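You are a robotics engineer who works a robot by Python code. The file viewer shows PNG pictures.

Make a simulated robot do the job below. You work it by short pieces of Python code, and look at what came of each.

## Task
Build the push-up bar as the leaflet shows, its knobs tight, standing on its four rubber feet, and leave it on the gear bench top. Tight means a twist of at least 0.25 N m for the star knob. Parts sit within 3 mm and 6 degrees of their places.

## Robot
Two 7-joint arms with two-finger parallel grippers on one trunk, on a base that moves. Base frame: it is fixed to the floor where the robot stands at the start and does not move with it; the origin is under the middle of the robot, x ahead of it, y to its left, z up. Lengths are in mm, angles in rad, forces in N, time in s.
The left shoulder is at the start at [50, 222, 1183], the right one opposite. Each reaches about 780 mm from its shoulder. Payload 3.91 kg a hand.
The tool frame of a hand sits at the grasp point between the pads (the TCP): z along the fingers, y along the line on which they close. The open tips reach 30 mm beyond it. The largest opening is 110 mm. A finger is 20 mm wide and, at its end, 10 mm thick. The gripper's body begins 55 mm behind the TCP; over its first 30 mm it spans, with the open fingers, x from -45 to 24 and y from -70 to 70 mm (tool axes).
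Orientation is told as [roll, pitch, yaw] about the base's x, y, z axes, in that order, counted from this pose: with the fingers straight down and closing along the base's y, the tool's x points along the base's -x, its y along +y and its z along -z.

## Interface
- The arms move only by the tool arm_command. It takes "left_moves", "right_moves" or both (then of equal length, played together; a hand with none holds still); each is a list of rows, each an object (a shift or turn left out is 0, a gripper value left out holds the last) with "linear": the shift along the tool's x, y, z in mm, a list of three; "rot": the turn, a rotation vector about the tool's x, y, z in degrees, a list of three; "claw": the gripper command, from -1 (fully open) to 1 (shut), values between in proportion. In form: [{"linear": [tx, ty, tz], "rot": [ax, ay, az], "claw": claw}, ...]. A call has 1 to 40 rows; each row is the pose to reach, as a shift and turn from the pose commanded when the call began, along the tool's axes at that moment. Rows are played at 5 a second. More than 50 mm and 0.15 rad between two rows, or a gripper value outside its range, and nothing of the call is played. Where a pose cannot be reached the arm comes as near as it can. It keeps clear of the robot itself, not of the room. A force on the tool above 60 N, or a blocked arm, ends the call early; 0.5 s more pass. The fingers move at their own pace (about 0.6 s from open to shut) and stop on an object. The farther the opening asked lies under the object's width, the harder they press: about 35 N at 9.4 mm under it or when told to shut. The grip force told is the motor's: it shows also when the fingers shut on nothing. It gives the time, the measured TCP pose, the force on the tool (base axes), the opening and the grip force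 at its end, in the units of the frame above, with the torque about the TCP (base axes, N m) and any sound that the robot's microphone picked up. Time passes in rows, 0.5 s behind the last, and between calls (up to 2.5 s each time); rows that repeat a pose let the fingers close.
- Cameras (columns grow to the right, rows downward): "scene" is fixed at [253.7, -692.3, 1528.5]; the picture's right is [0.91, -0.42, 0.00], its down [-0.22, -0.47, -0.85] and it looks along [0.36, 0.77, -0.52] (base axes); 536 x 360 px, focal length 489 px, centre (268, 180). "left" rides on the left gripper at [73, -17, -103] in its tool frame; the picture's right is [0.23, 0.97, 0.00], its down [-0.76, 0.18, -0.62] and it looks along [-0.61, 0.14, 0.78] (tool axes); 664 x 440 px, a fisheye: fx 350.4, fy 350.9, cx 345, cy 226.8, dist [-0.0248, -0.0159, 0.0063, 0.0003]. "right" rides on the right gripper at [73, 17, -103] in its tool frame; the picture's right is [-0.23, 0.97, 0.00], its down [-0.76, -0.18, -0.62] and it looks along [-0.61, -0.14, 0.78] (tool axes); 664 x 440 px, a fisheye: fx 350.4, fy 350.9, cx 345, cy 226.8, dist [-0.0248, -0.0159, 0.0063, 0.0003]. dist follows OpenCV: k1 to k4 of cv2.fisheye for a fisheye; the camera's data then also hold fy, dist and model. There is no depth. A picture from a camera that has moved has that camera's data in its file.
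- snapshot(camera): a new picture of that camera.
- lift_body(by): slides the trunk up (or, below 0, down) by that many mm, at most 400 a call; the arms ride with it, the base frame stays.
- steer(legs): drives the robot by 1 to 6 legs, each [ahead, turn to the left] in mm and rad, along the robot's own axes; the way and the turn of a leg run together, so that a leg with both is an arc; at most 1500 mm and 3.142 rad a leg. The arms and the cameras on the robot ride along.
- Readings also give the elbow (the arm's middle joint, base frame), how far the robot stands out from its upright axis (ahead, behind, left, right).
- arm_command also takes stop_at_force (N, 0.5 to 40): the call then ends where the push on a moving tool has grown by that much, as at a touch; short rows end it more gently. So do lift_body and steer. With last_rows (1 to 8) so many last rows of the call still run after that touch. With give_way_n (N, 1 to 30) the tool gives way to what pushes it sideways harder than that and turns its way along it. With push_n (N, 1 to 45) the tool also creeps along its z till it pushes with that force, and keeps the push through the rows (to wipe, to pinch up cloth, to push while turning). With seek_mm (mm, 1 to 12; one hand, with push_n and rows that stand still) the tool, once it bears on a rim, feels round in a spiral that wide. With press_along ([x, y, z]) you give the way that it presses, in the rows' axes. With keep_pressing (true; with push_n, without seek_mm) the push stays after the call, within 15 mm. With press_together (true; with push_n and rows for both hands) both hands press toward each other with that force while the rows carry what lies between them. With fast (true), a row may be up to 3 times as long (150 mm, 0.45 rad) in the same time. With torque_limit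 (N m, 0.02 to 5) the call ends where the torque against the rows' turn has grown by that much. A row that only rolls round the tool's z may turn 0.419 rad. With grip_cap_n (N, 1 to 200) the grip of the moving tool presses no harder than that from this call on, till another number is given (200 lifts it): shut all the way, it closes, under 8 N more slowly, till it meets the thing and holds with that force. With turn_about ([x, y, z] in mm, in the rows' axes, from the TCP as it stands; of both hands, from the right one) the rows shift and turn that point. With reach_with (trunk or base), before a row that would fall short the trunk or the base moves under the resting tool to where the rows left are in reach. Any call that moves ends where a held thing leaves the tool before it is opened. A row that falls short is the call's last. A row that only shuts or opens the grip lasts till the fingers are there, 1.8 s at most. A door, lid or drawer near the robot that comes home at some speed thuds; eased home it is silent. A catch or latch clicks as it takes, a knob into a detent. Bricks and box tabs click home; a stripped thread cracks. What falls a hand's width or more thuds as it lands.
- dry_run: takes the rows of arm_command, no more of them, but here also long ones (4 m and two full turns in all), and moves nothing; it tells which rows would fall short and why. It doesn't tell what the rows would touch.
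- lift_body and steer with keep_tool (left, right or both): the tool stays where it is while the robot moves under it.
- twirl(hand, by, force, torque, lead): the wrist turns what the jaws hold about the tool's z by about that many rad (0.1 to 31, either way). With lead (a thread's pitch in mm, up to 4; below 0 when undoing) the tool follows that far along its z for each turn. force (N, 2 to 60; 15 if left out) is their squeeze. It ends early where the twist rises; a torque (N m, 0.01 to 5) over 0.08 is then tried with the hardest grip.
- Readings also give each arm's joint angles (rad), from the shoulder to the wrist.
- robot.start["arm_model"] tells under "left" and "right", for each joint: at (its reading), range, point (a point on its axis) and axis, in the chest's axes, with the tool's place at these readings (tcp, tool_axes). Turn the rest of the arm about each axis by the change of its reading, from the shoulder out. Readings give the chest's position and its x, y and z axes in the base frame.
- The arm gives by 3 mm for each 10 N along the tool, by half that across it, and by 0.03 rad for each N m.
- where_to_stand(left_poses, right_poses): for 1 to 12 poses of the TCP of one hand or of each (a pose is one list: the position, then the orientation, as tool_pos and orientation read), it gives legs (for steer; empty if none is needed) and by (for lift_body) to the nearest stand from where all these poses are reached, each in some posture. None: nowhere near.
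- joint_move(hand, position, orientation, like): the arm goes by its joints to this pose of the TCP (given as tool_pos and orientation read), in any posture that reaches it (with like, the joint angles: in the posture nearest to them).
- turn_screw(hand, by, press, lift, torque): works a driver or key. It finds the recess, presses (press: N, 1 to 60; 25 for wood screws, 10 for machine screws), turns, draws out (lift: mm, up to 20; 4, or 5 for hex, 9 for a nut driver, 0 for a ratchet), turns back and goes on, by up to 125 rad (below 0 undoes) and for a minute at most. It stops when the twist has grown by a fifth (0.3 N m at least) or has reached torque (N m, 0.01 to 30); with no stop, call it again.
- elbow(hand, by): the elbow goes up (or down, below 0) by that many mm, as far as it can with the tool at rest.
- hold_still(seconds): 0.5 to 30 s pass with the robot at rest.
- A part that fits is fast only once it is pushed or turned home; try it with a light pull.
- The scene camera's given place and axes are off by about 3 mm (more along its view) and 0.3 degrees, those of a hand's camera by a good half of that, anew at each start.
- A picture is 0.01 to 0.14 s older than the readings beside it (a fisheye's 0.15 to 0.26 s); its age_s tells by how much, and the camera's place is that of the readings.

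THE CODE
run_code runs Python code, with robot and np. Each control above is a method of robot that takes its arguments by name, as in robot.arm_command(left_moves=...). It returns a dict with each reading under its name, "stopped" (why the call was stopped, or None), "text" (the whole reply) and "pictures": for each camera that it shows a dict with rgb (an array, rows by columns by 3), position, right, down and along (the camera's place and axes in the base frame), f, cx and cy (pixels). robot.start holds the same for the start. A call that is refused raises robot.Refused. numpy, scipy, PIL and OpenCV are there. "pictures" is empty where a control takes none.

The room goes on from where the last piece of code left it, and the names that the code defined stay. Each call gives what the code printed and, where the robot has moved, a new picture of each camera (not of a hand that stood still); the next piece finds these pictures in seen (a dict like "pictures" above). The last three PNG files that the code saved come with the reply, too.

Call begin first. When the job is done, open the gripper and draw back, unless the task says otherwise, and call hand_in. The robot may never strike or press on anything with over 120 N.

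Request:
begin()

```text
The code runs in /workdir/runs/start0.
t: 0.0
left_tool_pos: [408.5, 383.5, 1083.9]
left_orientation: [-0.001, 0.001, -0.001]
left_ft_force: [0.3, -0.1, -0.1]
left_torque: [0.0, -0.02, 0.03]
left_grip_width: 109.6
left_grasp_force: 0.1
left_joint angles: [-0.447, 2.128, 0.384, 1.766, 2.042, -1.365, 0.377]
left_elbow: [138.8, 470.1, 1322.4]
right_tool_pos: [359.2, -384.0, 1107.3]
right_orientation: [0.0, 0.0, -0.002]
right_ft_force: [0.0, -0.2, -0.5]
right_torque: [0.0, 0.03, 0.03]
right_grip_width: 110.2
right_grasp_force: 0.1
right_joint angles: [-0.208, 1.957, 0.351, 1.925, 1.967, -1.553, 0.461]
right_elbow: [94.4, -496.4, 1294.2]
trunk travel left (down, up): [-425.0, 57.0]
robot x, y, heading: [0.8, 0.1, -0.001]
stands out: [453.0, 293.0, 542.0, 566.0]
chest position: [-0.4, 0.9, 1183.1]
chest axes: [[1.0, 0.0, 0.0], [0.0, 1.0, 0.0], [0.0, 0.0, 1.0]]
at 0 s; pictures: scene, right, left
```

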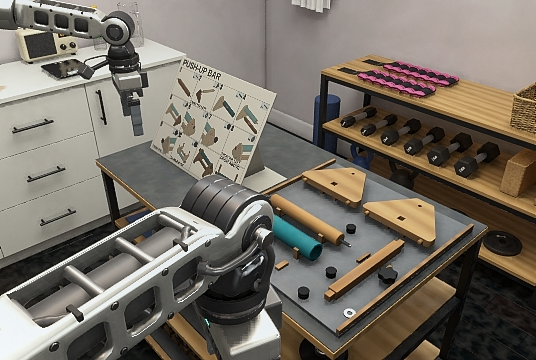

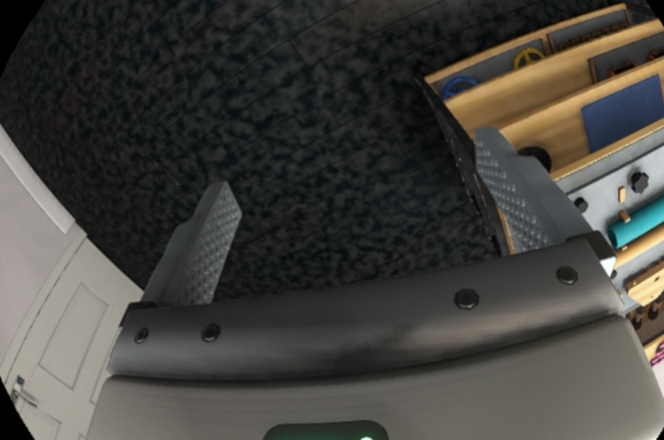

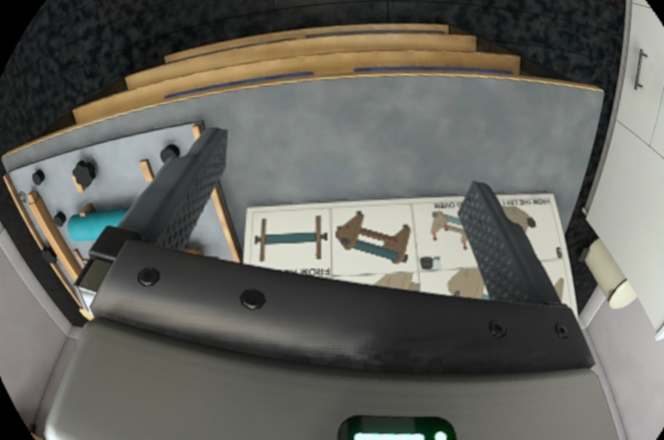

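```python
import numpy as np, cv2, json
from PIL import Image
s=robot.start
print(s.keys())
for k,v in s['pictures'].items():
    print(k,{a:(b if a!='rgb' else b.shape) for a,b in v.items()})
print(s['arm_model'])
im=Image.fromarray(s['pictures']['scene']['rgb'])
im.crop((140,40,300,200)).resize((960,960),Image.LANCZOS).save('a.png')
im.crop((250,140,500,360)).resize((1250,1100),Image.LANCZOS).save('b.png')
```

```text
dict_keys(['stopped', 'text', 't', 'left_tool_pos', 'left_orientation', 'left_ft_force', 'left_torque', 'left_grip_width', 'left_grasp_force', 'left_joint angles', 'left_elbow', 'right_tool_pos', 'right_orientation', 'right_ft_force', 'right_torque', 'right_grip_width', 'right_grasp_force', 'right_joint angles', 'right_elbow', 'trunk travel left (down, up)', 'robot x, y, heading', 'stands out', 'chest position', 'chest axes', 'pictures', 'arm_model'])
scene {'position': array([ 253.7, -692.3, 1528.5]), 'right': array([ 0.9066, -0.4221,  0.    ]), 'down': array([-0.2198, -0.4722, -0.8536]), 'along': array([ 0.3603,  0.7739, -0.5209]), 'f': 489.3, 'cx': 268.0, 'cy': 180.0, 'age_s': 0.047, 'rgb': (360, 536, 3)}
right {'position': array([ 285.3, -368.2, 1211.5]), 'right': array([2.285e-01, 9.735e-01, 3.000e-04]), 'down': array([ 0.7616, -0.179 ,  0.6229]), 'along': array([ 0.6065, -0.1421, -0.7823]), 'f': 350.4, 'cx': 345.0, 'cy': 226.8, 'fy': 350.9, 'dist': array([-0.0248, -0.0159,  0.0063,  0.0003]), 'model': 'fisheye', 'age_s': 0.203, 'rgb': (440, 664, 3)}
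left {'position': array([ 336.1,  366.4, 1185.6]), 'right': array([-0.2276,  0.9738,  0.0022]), 'down': array([0.7619, 0.1767, 0.6231]), 'along': array([ 0.6064,  0.1435, -0.7821]), 'f': 350.4, 'cx': 345.0, 'cy': 226.8, 'fy': 350.9, 'dist': array([-0.0248, -0.0159,  0.0063,  0.0003]), 'model': 'fisheye', 'age_s': 0.201, 'rgb': (440, 664, 3)}
{'left': {'at': [-0.44646, 2.12686, 0.3845, 1.76715, 2.04221, -1.36555, 0.37612], 'range': [[-1.15192, 2.96706], [-0.40143, 2.56563], [-2.56563, 2.56563], [0.03491, 2.51327], [-2.86234, 2.86234], [-2.00713, 2.00713], [-3.00197, 3.00197]], 'point': [[50.0, 157.8, 0.0], [50.0, 222.2, 0.0], [70.3, 298.1, 42.5], [137.3, 471.1, 139.4], [229.5, 453.8, 129.6], [407.8, 383.3, 89.7], [407.8, 383.3, 34.7]], 'axis': [[0.0, -1.0, 0.0], [0.902, 0.0, -0.4317], [-0.2279, -0.8494, -0.4761], [-0.0016, 0.4893, -0.8721], [-0.9106, 0.3598, 0.2035], [-0.3676, -0.93, -0.0003], [-0.0004, -0.0002, 1.0]], 'slides': [False, False, False, False, False, False, False], 'tcp': [407.9, 383.3, -100.3], 'tool_axes': [[-1.0, 0.0003, -0.0004], [0.0003, 1.0, 0.0002], [0.0004, 0.0002, -1.0]]}, 'right': {'at': [-0.20787, 1.95651, 0.35081, 1.92527, 1.96699, -1.55317, 0.46024], 'range': [[-1.15192, 2.96706], [-0.40143, 2.56563], [-2.56563, 2.56563], [0.03491, 2.51327], [-2.86234, 2.86234], [-2.00713, 2.00713], [-3.00197, 3.00197]], 'point': [[50.0, -157.8, 0.0], [50.0, -222.2, 0.0], [56.9, -305.0, 32.9], [92.8, -495.4, 111.9], [183.7, -471.1, 118.0], [359.3, -384.4, 114.6], [359.3, -384.4, 59.6]], 'axis': [[0.0, -1.0, 0.0], [-0.9785, 0.0, 0.2064], [0.0776, -0.9266, 0.368], [-0.1567, 0.3532, 0.9223], [0.8965, 0.4428, -0.0173], [0.4429, -0.8966, 0.0002], [0.0005, 0.0, -1.0]], 'slides': [False, False, False, False, False, False, False], 'tcp': [359.4, -384.4, -75.4], 'tool_axes':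 [[-1.0, 0.0015, -0.0005], [0.0015, 1.0, 0.0], [0.0005, 0.0, -1.0]]}}
at 0 s; pictures: a.png, b.png
```

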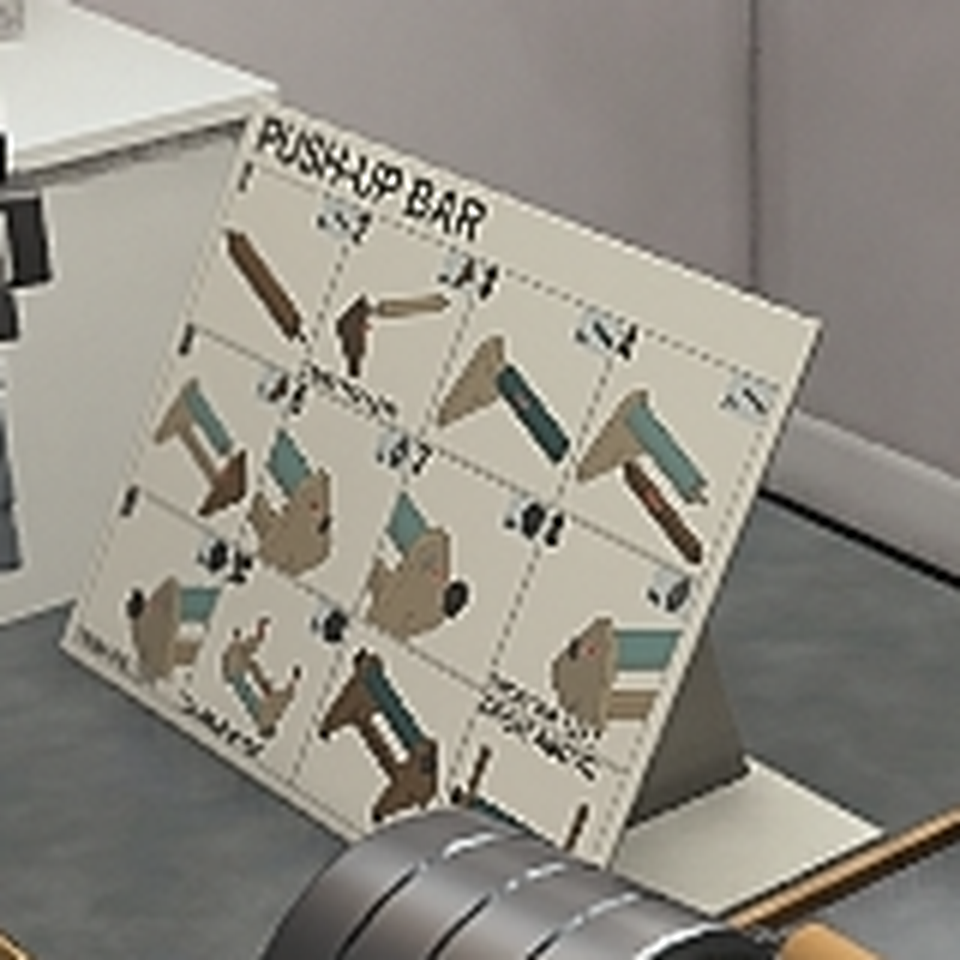

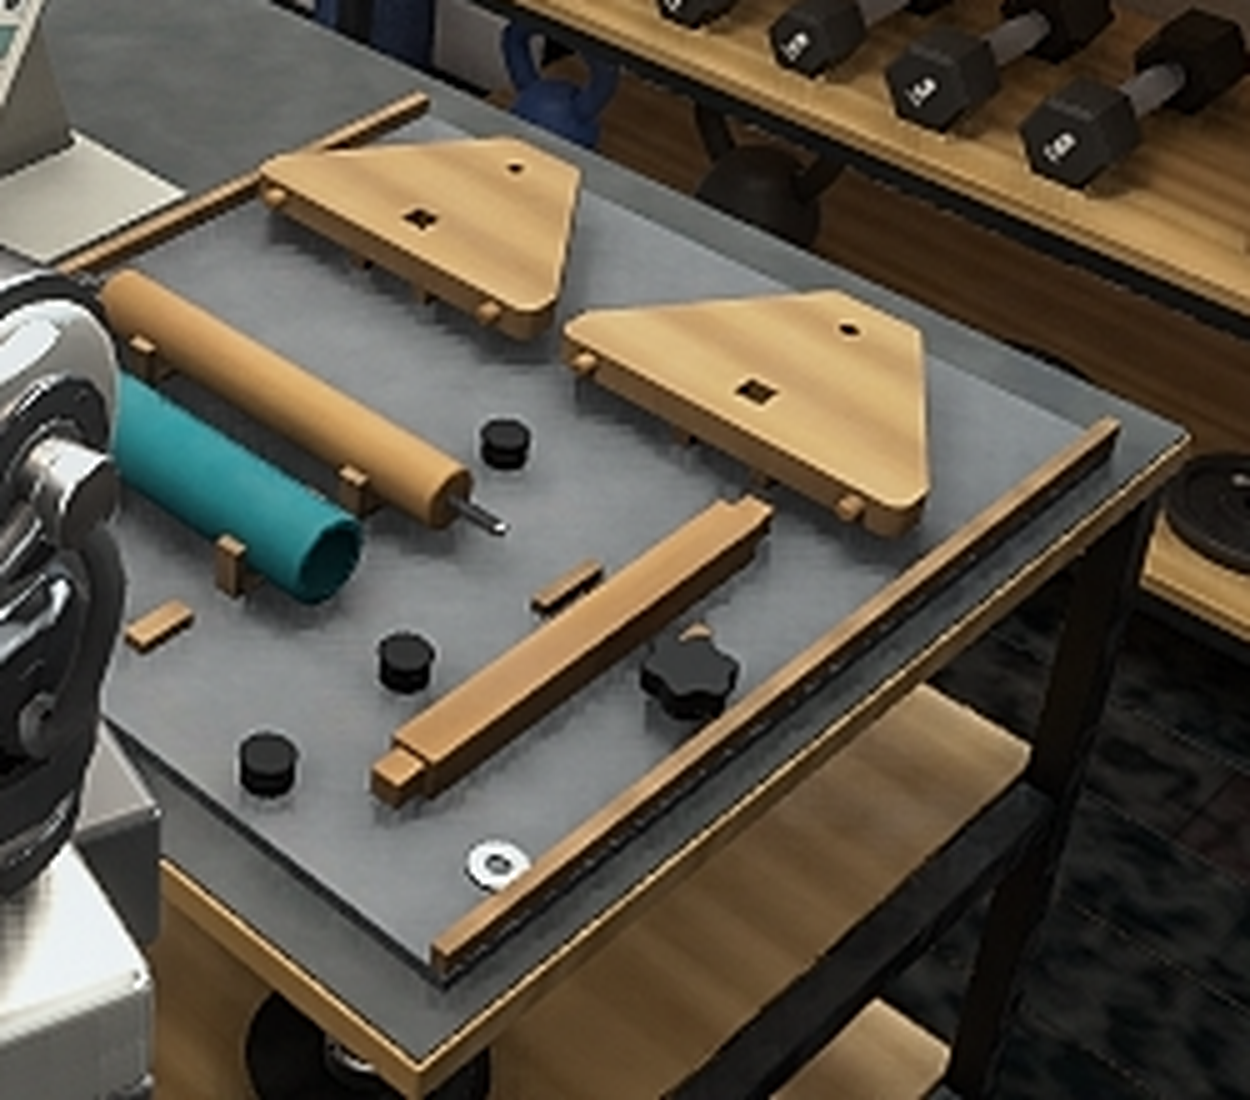

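```python
from scipy.spatial.transform import Rotation as Rot
R0=np.diag([-1.,1,-1])
def R_of(o): return Rot.from_euler('xyz',o).as_matrix()@R0
def o_of(R): return Rot.from_matrix(R@R0.T).as_euler('xyz')
def unit(v): v=np.array(v,float); return v/np.linalg.norm(v)
def camR(c):
    M=np.array([c['right'],c['down'],c['along']],float).T
    U,_,Vt=np.linalg.svd(M); return U@Vt
def ray(c,u,v):
    if c.get('model')=='fisheye':
        x=(u-c['cx'])/c['f']; y=(v-c['cy'])/c['fy']
        td=np.hypot(x,y); th=td; k=c['dist']
        for _ in range(20):
            f=th*(1+k[0]*th**2+k[1]*th**4+k[2]*th**6+k[3]*th**8)-td
            df=1+3*k[0]*th**2+5*k[1]*th**4+7*k[2]*th**6+9*k[3]*th**8
            th-=f/df
        s=np.sin(th)/max(td,1e-9)
        d=np.array([x*s,y*s,np.cos(th)])
    else:
        d=unit([(u-c['cx'])/c['f'],(v-c['cy'])/c['f'],1])
    return camR(c)@d
def proj(c,P):
    P=np.asarray(P,float); Q=(P-c['position'])@camR(c)
    if c.get('model')=='fisheye':
        r=np.hypot(Q[...,0],Q[...,1]); th=np.arctan2(r,Q[...,2]); k=c['dist']
        td=th*(1+k[0]*th**2+k[1]*th**4+k[2]*th**6+k[3]*th**8)
        s=td/np.maximum(r,1e-9)
        return np.stack([c['cx']+c['f']*Q[...,0]*s,c['cy']+c['fy']*Q[...,1]*s],-1)
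    return np.stack([c['cx']+c['f']*Q[...,0]/Q[...,2],c['cy']+c['f']*Q[...,1]/Q[...,2]],-1)
def onz(c,u,v,z):
    d=ray(c,u,v); return c['position']+d*(z-c['position'][2])/d[2]
def onplane(c,u,v,p0,n):
    d=ray(c,u,v); n=np.array(n,float); return c['position']+d*((np.array(p0)-c['position'])@n)/(d@n)
def tri(obs):
    A=np.zeros((3,3)); b=np.zeros(3)
    for c,u,v in obs:
        d=ray(c,u,v); M=np.eye(3)-np.outer(d,d); A+=M; b+=M@c['position']
    P=np.linalg.solve(A,b)
    res=[float(np.linalg.norm(np.cross(P-c['position'],ray(c,u,v)))) for c,u,v in obs]
    return P.round(1),np.round(res,1)
def planeview(c,o,ex,ey,w,h,s):
    # image with origin o at top-left, ex to the right, ey down, w,h in mm, s px/mm
    X,Y=np.meshgrid(np.arange(int(w*s))/s,np.arange(int(h*s))/s)
    P=np.array(o,float)+X[...,None]*np.array(ex,float)+Y[...,None]*np.array(ey,float)
    uv=proj(c,P).astype(np.float32)
    return cv2.remap(c['rgb'],uv[...,0],uv[...,1],cv2.INTER_CUBIC)
def save(a,name): Image.fromarray(np.ascontiguousarray(a)).save(name)
def crop(c,x0,y0,x1,y1,k,name=None,grid=True,gamma=1.0):
    a=c['rgb'] if isinstance(c,dict) else c
    if gamma!=1: a=(255*(a/255.)**gamma).astype(np.uint8)
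    M=np.array([[k,0,-x0*k],[0,k,-y0*k]],float)
    b=cv2.warpAffine(a,M,(int((x1-x0)*k),int((y1-y0)*k)),flags=cv2.INTER_CUBIC)
    if grid:
        st=10 if k>=5 else 20 if k>=2.5 else 50
        for x in range((x0//st+1)*st,x1,st):
            X=int((x-x0)*k); cv2.line(b,(X,0),(X,8),(255,255,0),1); cv2.putText(b,str(x),(X-12,20),0,0.4,(255,255,0),1)
        for y in range((y0//st+1)*st,y1,st):
            Y=int((y-y0)*k); cv2.line(b,(0,Y),(8,Y),(255,255,0),1); cv2.putText(b,str(y),(10,Y+4),0,0.4,(255,255,0),1)
    if name: save(b,name)
    return b
P0=robot.start['pictures']
sc,lc,rc=P0['scene'],P0['left'],P0['right']
print('bench near-left corner',tri([(sc,96,160),(lc,603,90)]))
print('bench near-right corner',tri([(sc,334,354),(lc,2,157)]))
print('leaflet bl',tri([(sc,150,147),(lc,556,194)]))
print('foot',tri([(sc,303.5,290),(lc,38,176)]))
```

```text
bench near-left corner (array([327.3, 727.5, 796.3]), array([2.8, 2.8]))
bench near-right corner (array([ 609. , -212. ,  808.5]), array([2., 2.]))
leaflet bl (array([499.6, 729.5, 803. ]), array([0.8, 0.8]))
foot (array([620. , -71.6, 833.5]), array([0.8, 0.8]))
at 0 s; pictures: none, as the robot has not moved
```

```python
def topview(c,x0,x1,y0,y1,z,s,name=None,step=100,gamma=1.0):
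    a=planeview(c,[x1,y1,z],[0,-1,0],[-1,0,0],y1-y0,x1-x0,s)
    if gamma!=1: a=(255*(a/255.)**gamma).astype(np.uint8)
    a=np.ascontiguousarray(a)
    for x in range(int(np.ceil(x0/step)*step),int(x1),step):
        Y=int((x1-x)*s); cv2.line(a,(0,Y),(12,Y),(255,255,0),1); cv2.putText(a,'x%d'%x,(14,Y+4),0,0.4,(255,255,0),1)
        for y in range(int(np.ceil(y0/step)*step),int(y1),step):
            X=int((y1-y)*s); cv2.drawMarker(a,(X,Y),(255,0,0),cv2.MARKER_CROSS,5,1)
    for y in range(int(np.ceil(y0/step)*step),int(y1),step):
        X=int((y1-y)*s); cv2.line(a,(X,0),(X,12),(255,255,0),1); cv2.putText(a,'y%d'%y,(X-12,24),0,0.4,(255,255,0),1)
    if name: save(a,name)
    return a
topview(sc,250,1300,-350,1000,805,0.9,'a.png');topview(lc,250,1300,-350,1000,805,0.9,'b.png');
```

```text
at 0 s; pictures: a.png, b.png
```

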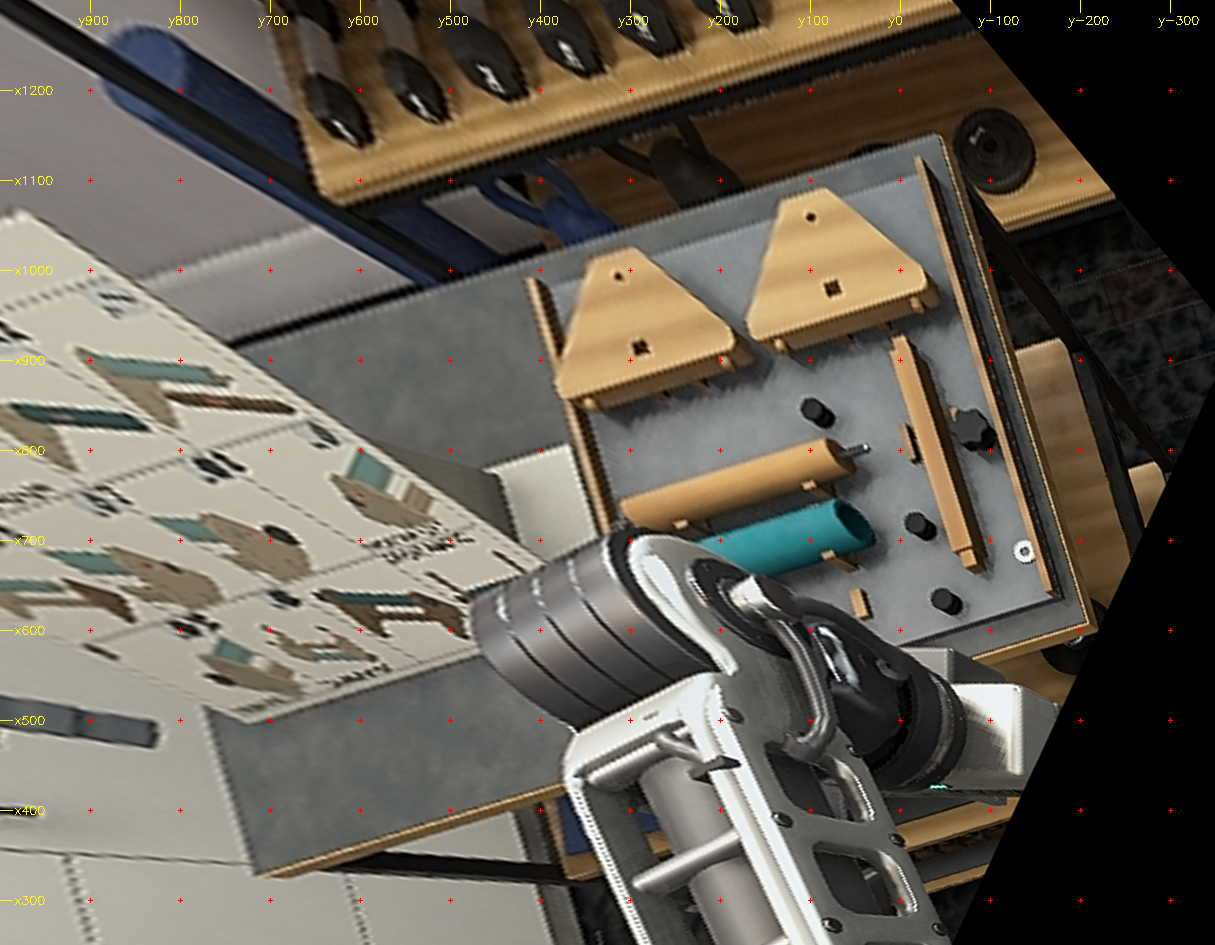

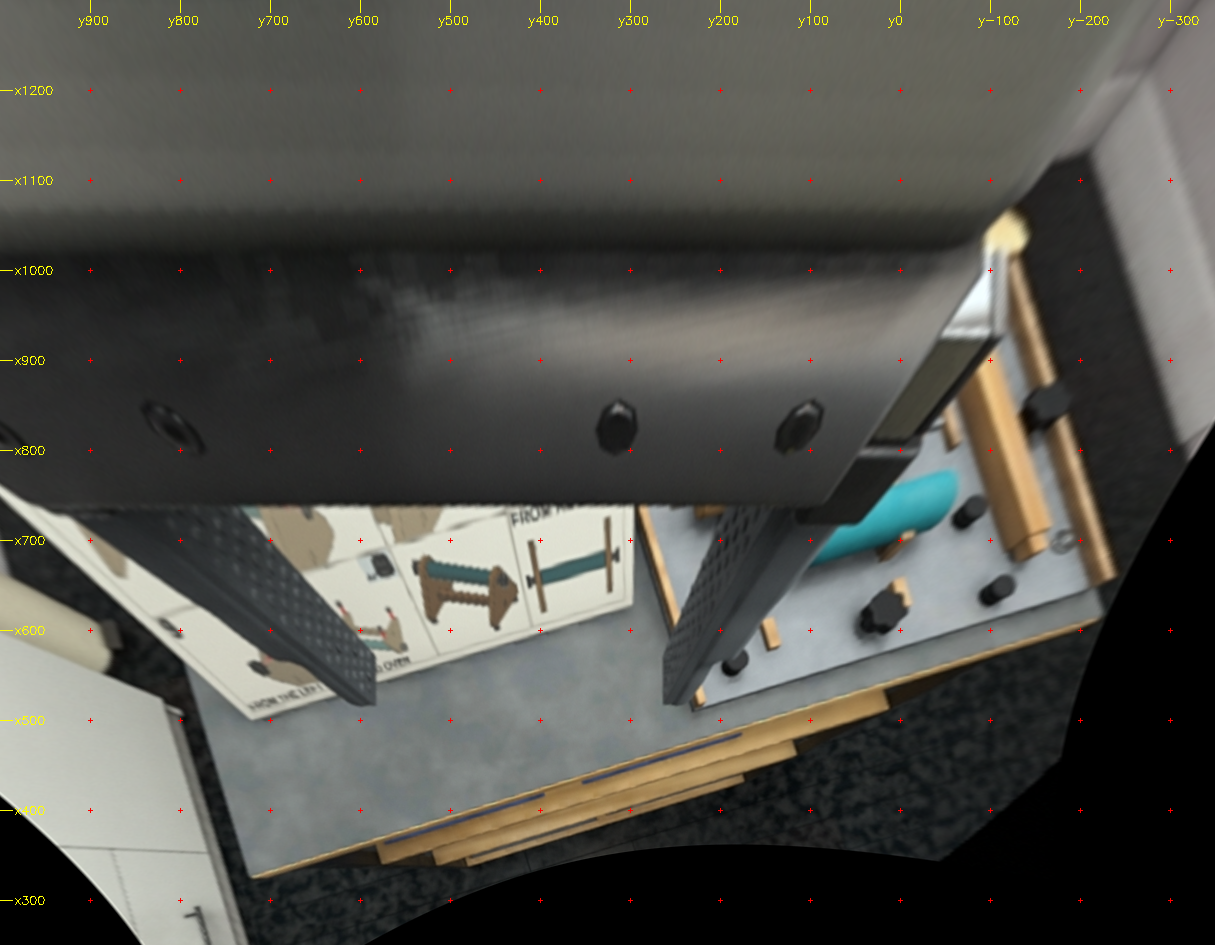

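```python
S=dict(robot.start)
def upd(r):
    global S
    for k,v in r.items():
        if k!='pictures': S[k]=v
    return r
def pose(h): return np.array(S[h+'_tool_pos'],float),R_of(S[h+'_orientation'])
def mkrows(h,wps,step=40,astep=0.12,minrows=1,start=None):
    p0,Rb=pose(h) if start is None else start
    rows=[]; pa,Ra=p0,Rb
    for w in wps:
        p=pa if w.get('p') is None else np.array(w['p'],float); R=Ra if w.get('R') is None else w['R']
        rv=Rot.from_matrix(Ra.T@R).as_rotvec()
        n=max(w.get('n',minrows),int(np.ceil(np.linalg.norm(p-pa)/w.get('step',step))),int(np.ceil(np.linalg.norm(rv)/astep)))
        for i in range(1,n+1):
            pi=pa+(p-pa)*i/n; Ri=Ra@Rot.from_rotvec(rv*i/n).as_matrix()
            row={'linear':[float(x) for x in Rb.T@(pi-p0)],'rot':[float(x) for x in np.degrees(Rot.from_matrix(Rb.T@Ri).as_rotvec())]}
            if w.get('claw') is not None: row['claw']=float(w['claw'])
            rows.append(row)
        pa,Ra=p,R
    return rows
def brief(r,hs=('left','right')):
    for h in hs:
        if h+'_tool_pos' in r:
            print(h,'p',r[h+'_tool_pos'],'o',r[h+'_orientation'],'F',r.get(h+'_ft_force'),'T',r.get(h+'_torque'),'w',r.get(h+'_grip_width'),'g',r.get(h+'_grasp_force'))
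    extra=[l for l in r['text'].split('\n') if not l.startswith(('left_','right_','t:','trunk travel','robot x','stands out','chest'))]
    print('t',r.get('t'),'stopped:',r.get('stopped'),'|',' '.join(extra))
def path(h,wps,step=40,astep=0.12,quiet=False,**kw):
    rows=mkrows(h,wps,step,astep)
    assert len(rows)<=40,len(rows)
    r=upd(robot.arm_command(**{h+'_moves':rows},**kw))
    if not quiet: brief(r,(h,))
    return r
def go(h,p=None,R=None,claw=None,step=40,astep=0.12,n=1,**kw):
    return path(h,[dict(p=p,R=R,claw=claw,n=n)],step,astep,**kw)
def dry(h,wps):
    rows=mkrows(h,wps,step=200,astep=0.5)
    r=robot.dry_run(**{h+'_moves':rows}); print(r['text']); return r
def clawof(w): return float(np.clip(1-2*w/110.,-1,1))
def snap(cam):
    r=robot.snapshot(camera=cam); return r['pictures'][cam]
CAMP={'left':np.array([73,-17,-103.]),'right':np.array([73,17,-103.])}
BL=np.array([500,727,803.]); ul=unit([0.288,-0.958,0])
TL=onplane(sc,185,56,BL,ul); print(TL, np.linalg.norm(TL-BL))
vl=unit(TL-BL); nl=np.cross(ul,vl); print(vl,nl)
print(onplane(sc,277,93,BL,nl))
save(planeview(sc,TL-ul*20+vl*20,ul,-vl,500,420,2),'a.png')
```

```text
[ 651.71092404  772.60829449 1066.24827171] 307.2392773734014
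[0.49378753 0.14844552 0.85681842] [-0.82054162 -0.2466764   0.51561827]
[ 773.51440133  369.76228615 1067.35804898]
at 0 s; pictures: a.png
```

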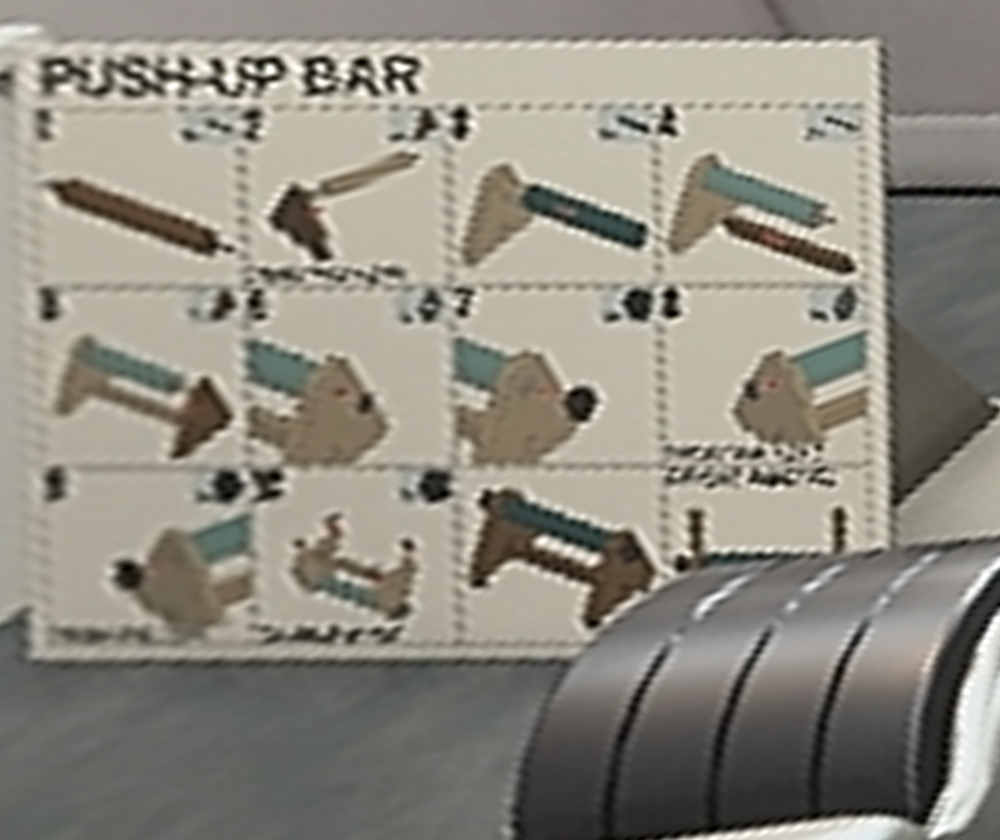

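```python
YAW=np.radians(16.7)
def cam_at(h,cpos,R): return np.array(cpos)-R@CAMP[h]
Cl=BL+ul*215+vl*153
Rl=R_of([0,-0.68,YAW])
p=cam_at('left',Cl+nl*260,Rl); print(p)
dry('left',[dict(p=p,R=Rl)])
r=go('left',p,Rl)
c=snap('left'); 
save(planeview(c,TL-ul*10+vl*10,ul,-vl,450,330,3),'a.png')
```

```text
[ 535.62435434  530.88464871 1033.96586831]
every row is in reach
left p [535.0, 534.2, 1032.8] o [0.0, -0.678, 0.288] F [-0.2, 2.1, 1.2] T [0.05, -0.02, 0.0] w 109.6 g 0.0
t 1.9 stopped: None | left joints allow a turn about the tool's z of: [3.491, -2.443]
at 2 s; pictures: scene, left, a.png
```

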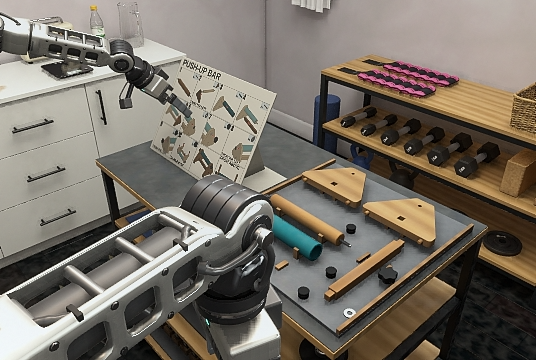

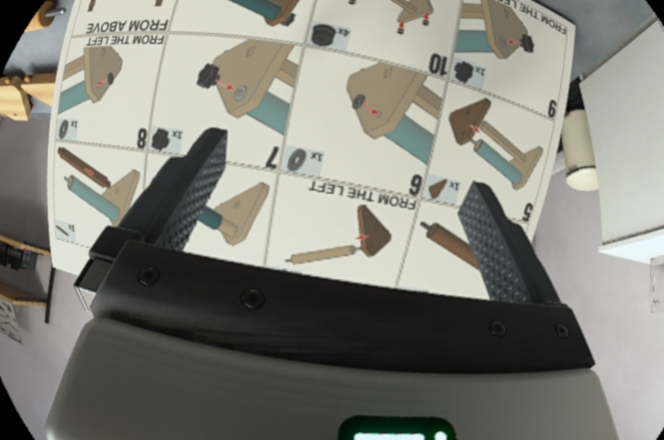

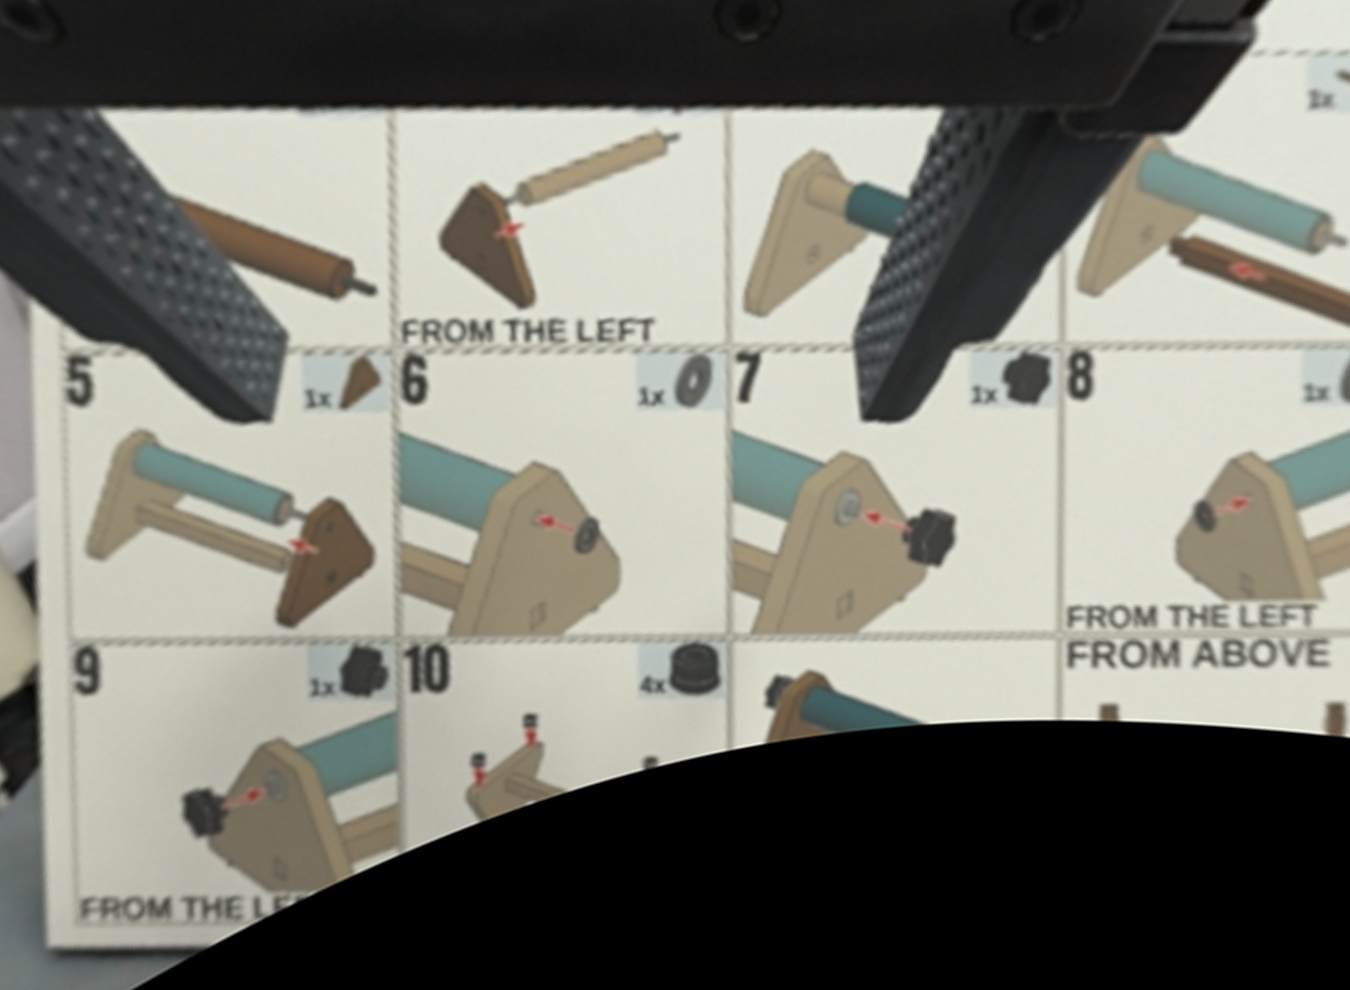

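```python
LV={}
def leafview(du,dv,dist=250):
    p=cam_at('left',Cl+ul*du+vl*dv+nl*dist,Rl)
    go('left',p,Rl,quiet=True); robot.hold_still(seconds=0.5)
    c=snap('left'); LV[(du,dv)]=c; return c
c=leafview(-110,90); save(planeview(c,TL-ul*10+vl*10,ul,-vl,260,170,4.5),'a.png')
c=leafview(90,90); save(planeview(c,TL+ul*190+vl*10,ul,-vl,260,170,4.5),'b.png')
c=leafview(0,-60,270); save(planeview(c,TL-ul*10-vl*160,ul,-vl,460,170,3.2),'c.png')
upd(robot.hold_still(seconds=0.5));
```

```text
at 8 s; pictures: scene, left, a.png, b.png, c.png
```

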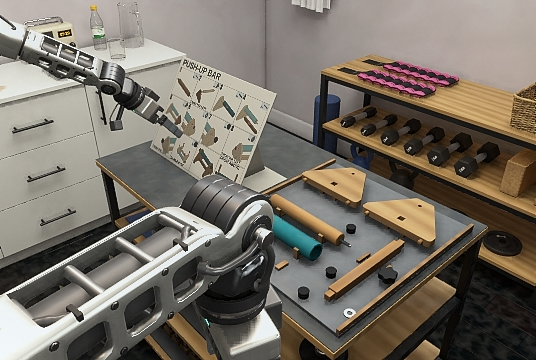

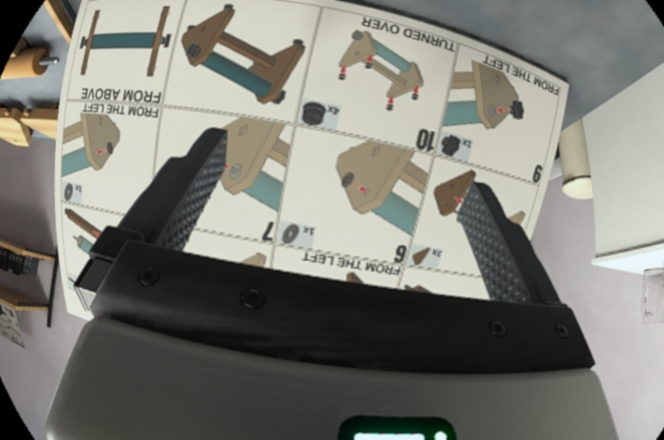

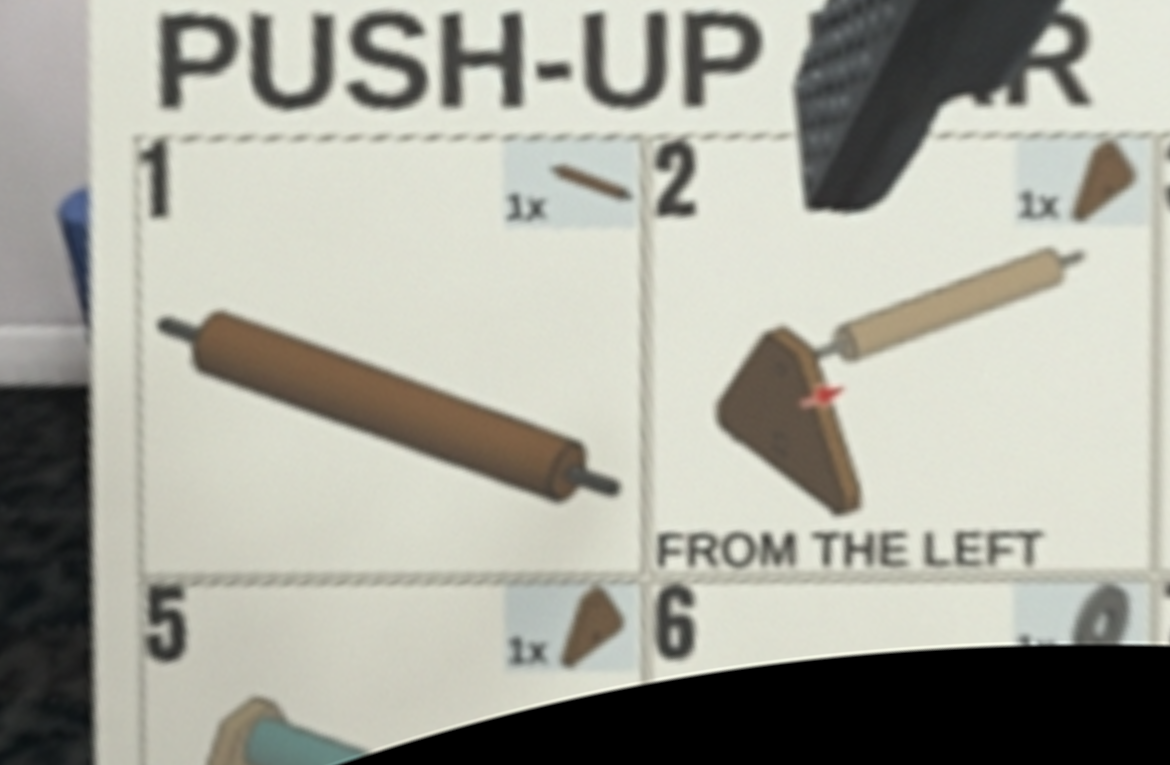

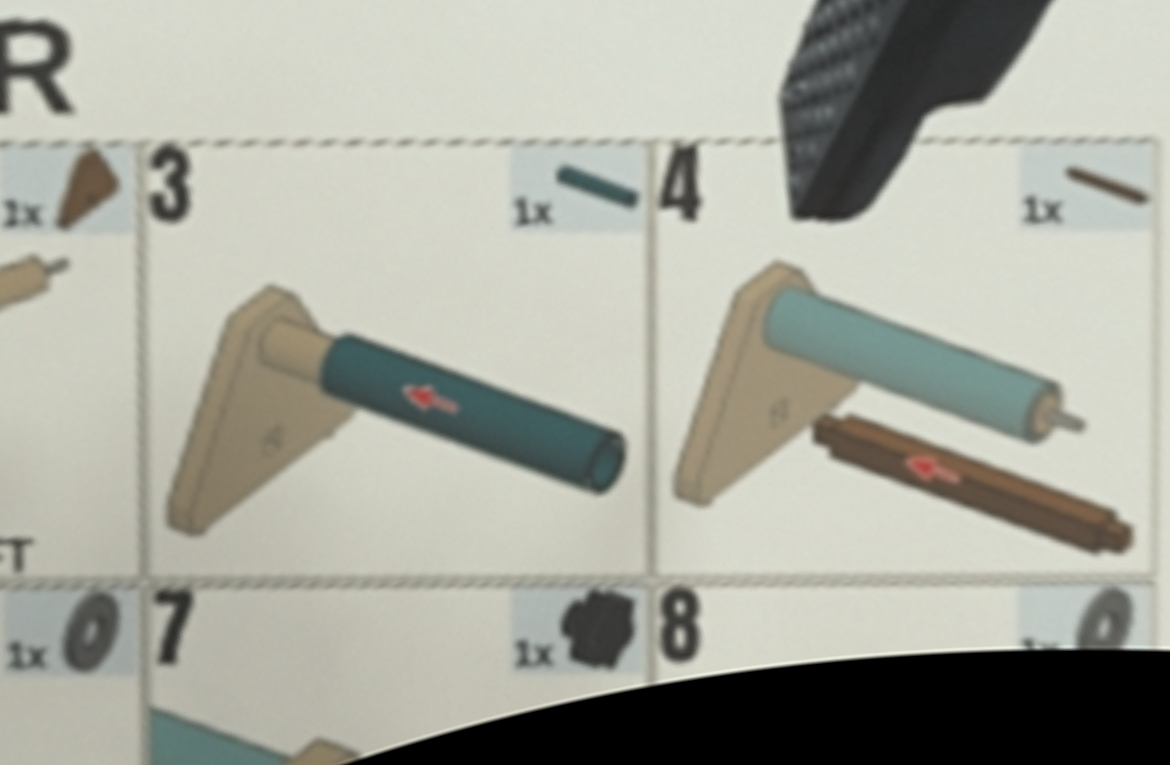

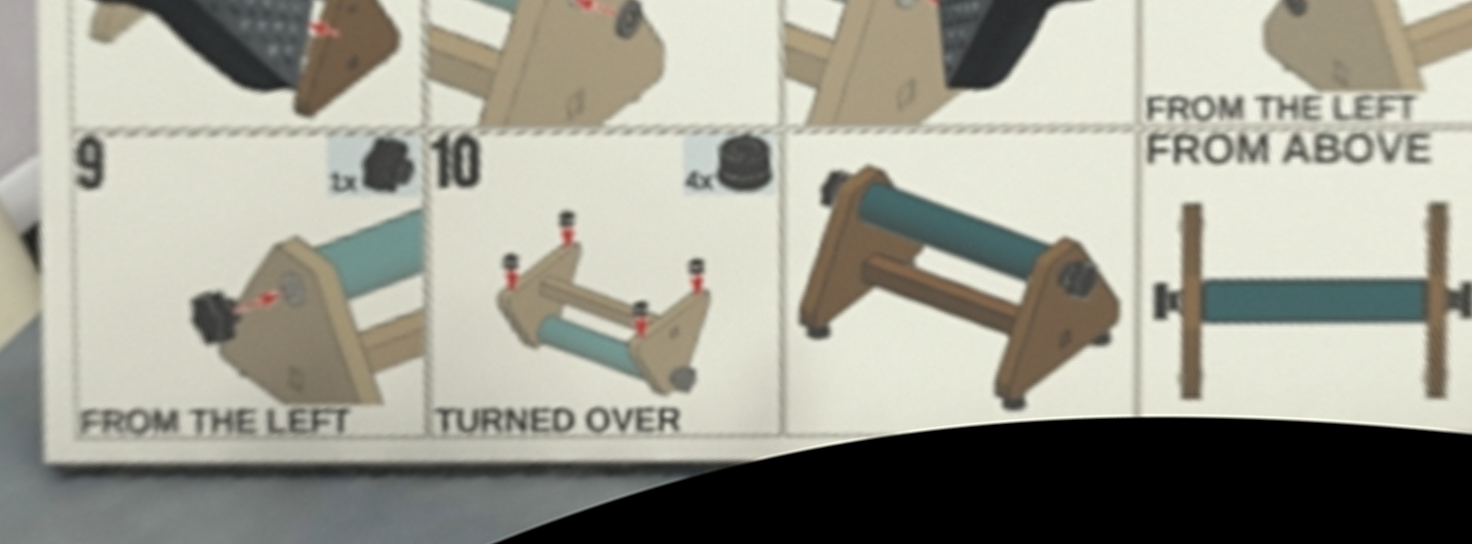

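```python
E1=np.array([np.cos(YAW),np.sin(YAW),0]); E2=np.array([-np.sin(YAW),np.cos(YAW),0]); EZ=np.array([0,0,1.])
BO=np.array([609,-212,0.])
def B(a,b,z): return BO+a*E1+b*E2+z*EZ
def toB(P): d=np.array(P,float)-BO; return np.array([d@E1,d@E2,d[2]]).round(1)
def bview(c,a0,a1,b0,b1,z,s,name=None,step=50,gamma=1.0,marks=True):
    a=planeview(c,B(a1,b1,z),-E2,-E1,b1-b0,a1-a0,s)
    if gamma!=1: a=(255*(a/255.)**gamma).astype(np.uint8)
    a=np.ascontiguousarray(a)
    for x in range(int(np.ceil(a0/step)*step),int(a1),step):
        Y=int(round((a1-x)*s)); cv2.line(a,(0,Y),(12,Y),(255,255,0),1); cv2.putText(a,'a%d'%x,(14,Y+4),0,0.4,(255,255,0),1)
        if marks:
          for y in range(int(np.ceil(b0/step)*step),int(b1),step):
            X=int(round((b1-y)*s)); cv2.drawMarker(a,(X,Y),(255,0,0),cv2.MARKER_CROSS,5,1)
    for y in range(int(np.ceil(b0/step)*step),int(b1),step):
        X=int(round((b1-y)*s)); cv2.line(a,(X,0),(X,12),(255,255,0),1); cv2.putText(a,'b%d'%y,(X-12,24),0,0.4,(255,255,0),1)
    if name: save(a,name)
    return a
Rs=R_of([0,-0.35,YAW])
p1=np.array([420,400,1100.])
p2=cam_at('left',B(0,330,1150),Rs); print(p2)
dry('left',[dict(p=p1),dict(p=p2,R=Rs)])
r=path('left',[dict(p=p1),dict(p=p2,R=Rs)])
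upd(robot.hold_still(seconds=0.5))
c=snap('left'); V1=c
bview(c,-20,580,-20,520,808,2,'a.png');
print(r['text'])
```

```text
[ 608.79664768  150.21906088 1078.27615052]
left hand would fall short: row 3 (row 3: joint 1, 2 at its end (1 is at the shoulder); short by 57.0 mm and 0.052 rad; another posture of the arm reaches the last pose; with reach_with the robot looks for a place from which the rows are in reach)
left p [573.9, 195.1, 1084.2] o [0.001, -0.407, 0.292] F [0.2, 0.4, 0.4] T [0.0, -0.01, 0.02] w 109.6 g 0.1
t 11.0 stopped: None | left hand out of reach, approached as far as the arm can: row 12 (row 12: joint 1, 2 at its end (1 is at the shoulder); short by 17.0 mm and 0.017 rad) left joints allow a turn about the tool's z of: [4.189, -1.745]
t: 11.0
left_tool_pos: [573.9, 195.1, 1084.2]
left_orientation: [0.001, -0.407, 0.292]
left_ft_force: [0.2, 0.4, 0.4]
left_torque: [0.0, -0.01, 0.02]
left_grip_width: 109.6
left_grasp_force: 0.1
left_joint angles: [-1.166, 2.562, 1.201, 1.471, 1.545, -1.304, 1.173]
left_elbow: [292.8, 368.4, 1280.6]
left hand out of reach, approached as far as the arm can: row 12 (row 12: joint 1, 2 at its end (1 is at the shoulder); short by 17.0 mm and 0.017 rad)
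right_tool_pos: [359.0, -383.9, 1107.6]
right_orientation: [0.0, -0.002, -0.002]
right_ft_force: [-0.9, -0.1, 0.7]
right_torque: [-0.03, -0.03, -0.01]
right_grip_width: 110.2
right_grasp_force: 0.0
right_joint angles: [-0.208, 1.957, 0.351, 1.927, 1.965, -1.552, 0.461]
right_elbow: [93.4, -496.0, 1292.5]
left joints allow a turn about the tool's z of: [4.189, -1.745]
trunk travel left (down, up): [-425.0, 57.0]
robot x, y, heading: [0.8, 0.1, -0.001]
stands out: [612.0, 293.0, 441.0, 566.0]
chest position: [-0.9, -0.3, 1183.2]
chest axes: [[1.0, 0.0, 0.0002], [0.0, 1.0, -0.0001], [-0.0002, 0.0001, 1.0]]
at 11 s; pictures: scene, left, a.png
```

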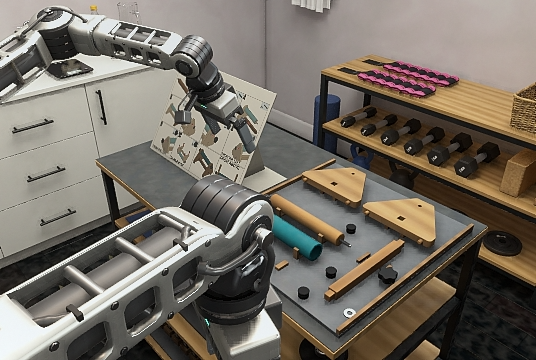

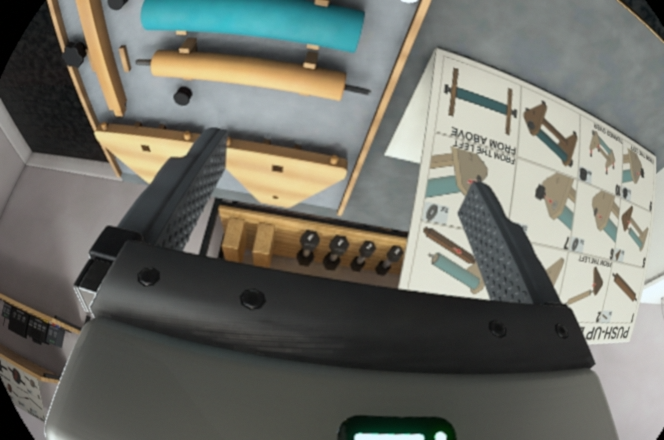

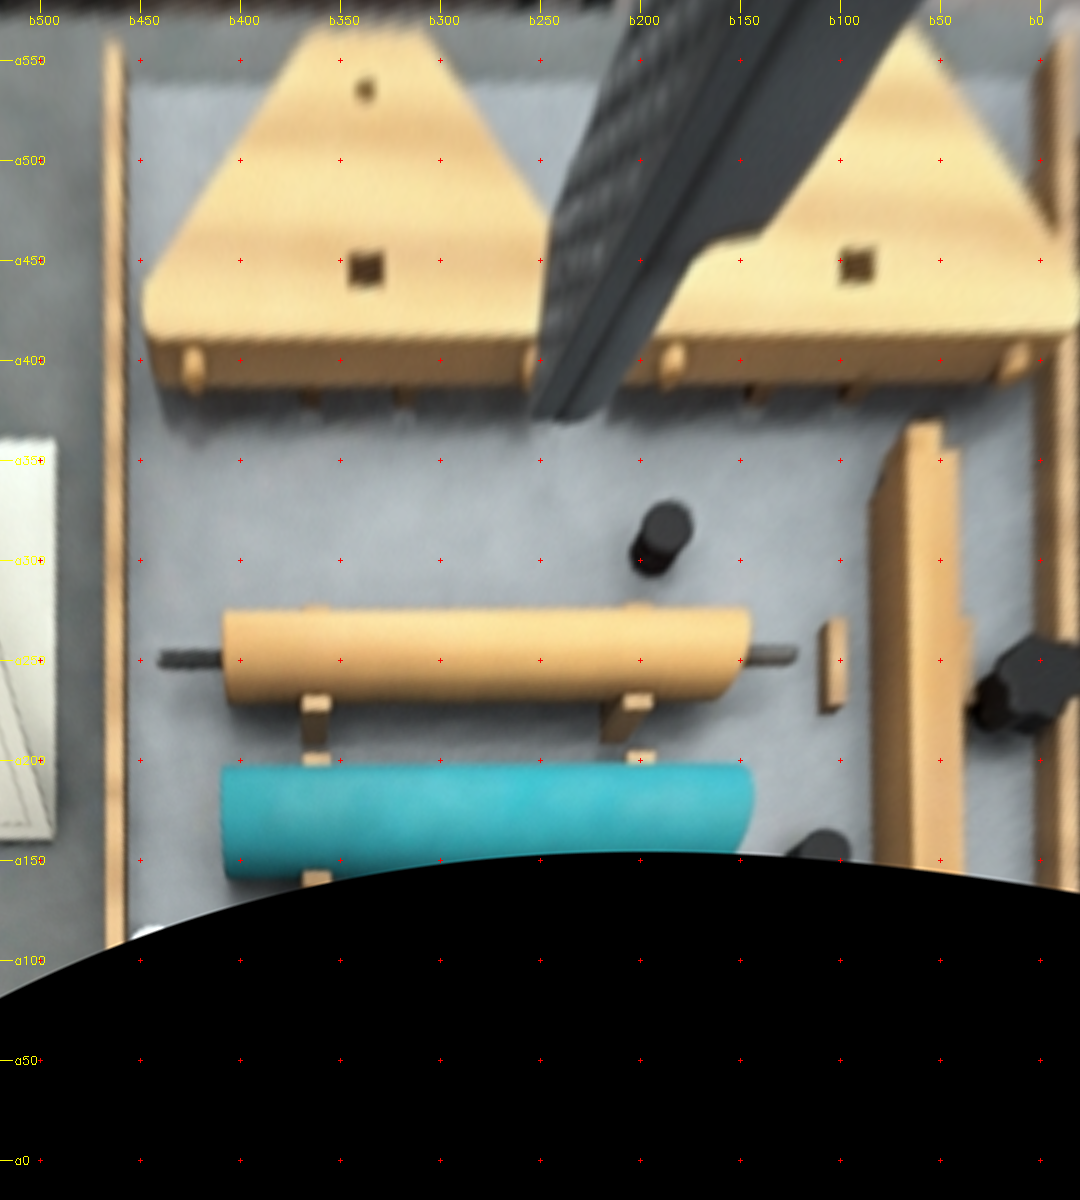

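```python
AM=robot.start['arm_model']
def fk(h,q,pts=False):
    m=AM[h]; R=np.eye(3); t=np.zeros(3); J=[]
    for i in range(7):
        a=unit(m['axis'][i]); p=np.array(m['point'][i])
        J.append((R@p+t,R@a))
        Ri=Rot.from_rotvec(a*(q[i]-m['at'][i])).as_matrix()
        t=R@(p-Ri@p)+t; R=R@Ri
    Rt=R@np.array(m['tool_axes']).T; pt=R@np.array(m['tcp'])+t
    return (pt,Rt,J) if pts else (pt,Rt)
for h in ('left','right'):
    p,R,J=fk(h,np.zeros(7),True); print(h,p.round(1),R.round(2)); 
    for a,b in J: print(a.round(1),b.round(2))
p,R=fk('left',S['left_joint angles']); print(p+S['chest position'],o_of(R))
print(robot.where_to_stand(left_poses=[list(B(450,340,900))+[0,0,YAW]],right_poses=[list(B(450,120,900))+[0,0,YAW]])['text'])
```

```text
left [  50.   222.1 -775.7] [[-1. -0. -0.]
 [-0.  1.  0.]
 [ 0.  0. -1.]]
[ 50.  157.8   0. ] [ 0. -1.  0.]
[ 50.  222.2   0. ] [1. 0. 0.]
[ 50.  222.1 -89.3] [-0.  0.  1.]
[  70.   222.1 -297.7] [-0. -1.  0.]
[  50.   222.2 -389.8] [ 0. -0.  1.]
[  50.   222.1 -585.7] [ 0. -1.  0.]
[  50.   222.1 -640.7] [ 0. -0.  1.]
right [  50.  -222.1 -775.7] [[-1.  0.  0.]
 [ 0.  1.  0.]
 [-0.  0. -1.]]
[  50.  -157.8    0. ] [ 0. -1.  0.]
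[  50.  -222.2    0. ] [-1.  0.  0.]
[  50.  -222.2  -89.4] [-0.  0. -1.]
[  70.  -222.2 -297.6] [-0. -1. -0.]
[  50.  -222.1 -389.8] [-0.  0. -1.]
[  50.  -222.1 -585.7] [-0. -1. -0.]
[  49.9 -222.1 -640.7] [ 0.  0. -1.]
[ 573.86942962  195.50063975 1084.18054892] [ 9.95222491e-05 -4.09915220e-01  2.92565664e-01]
legs: None
by: None
at 11 s; pictures: scene
```

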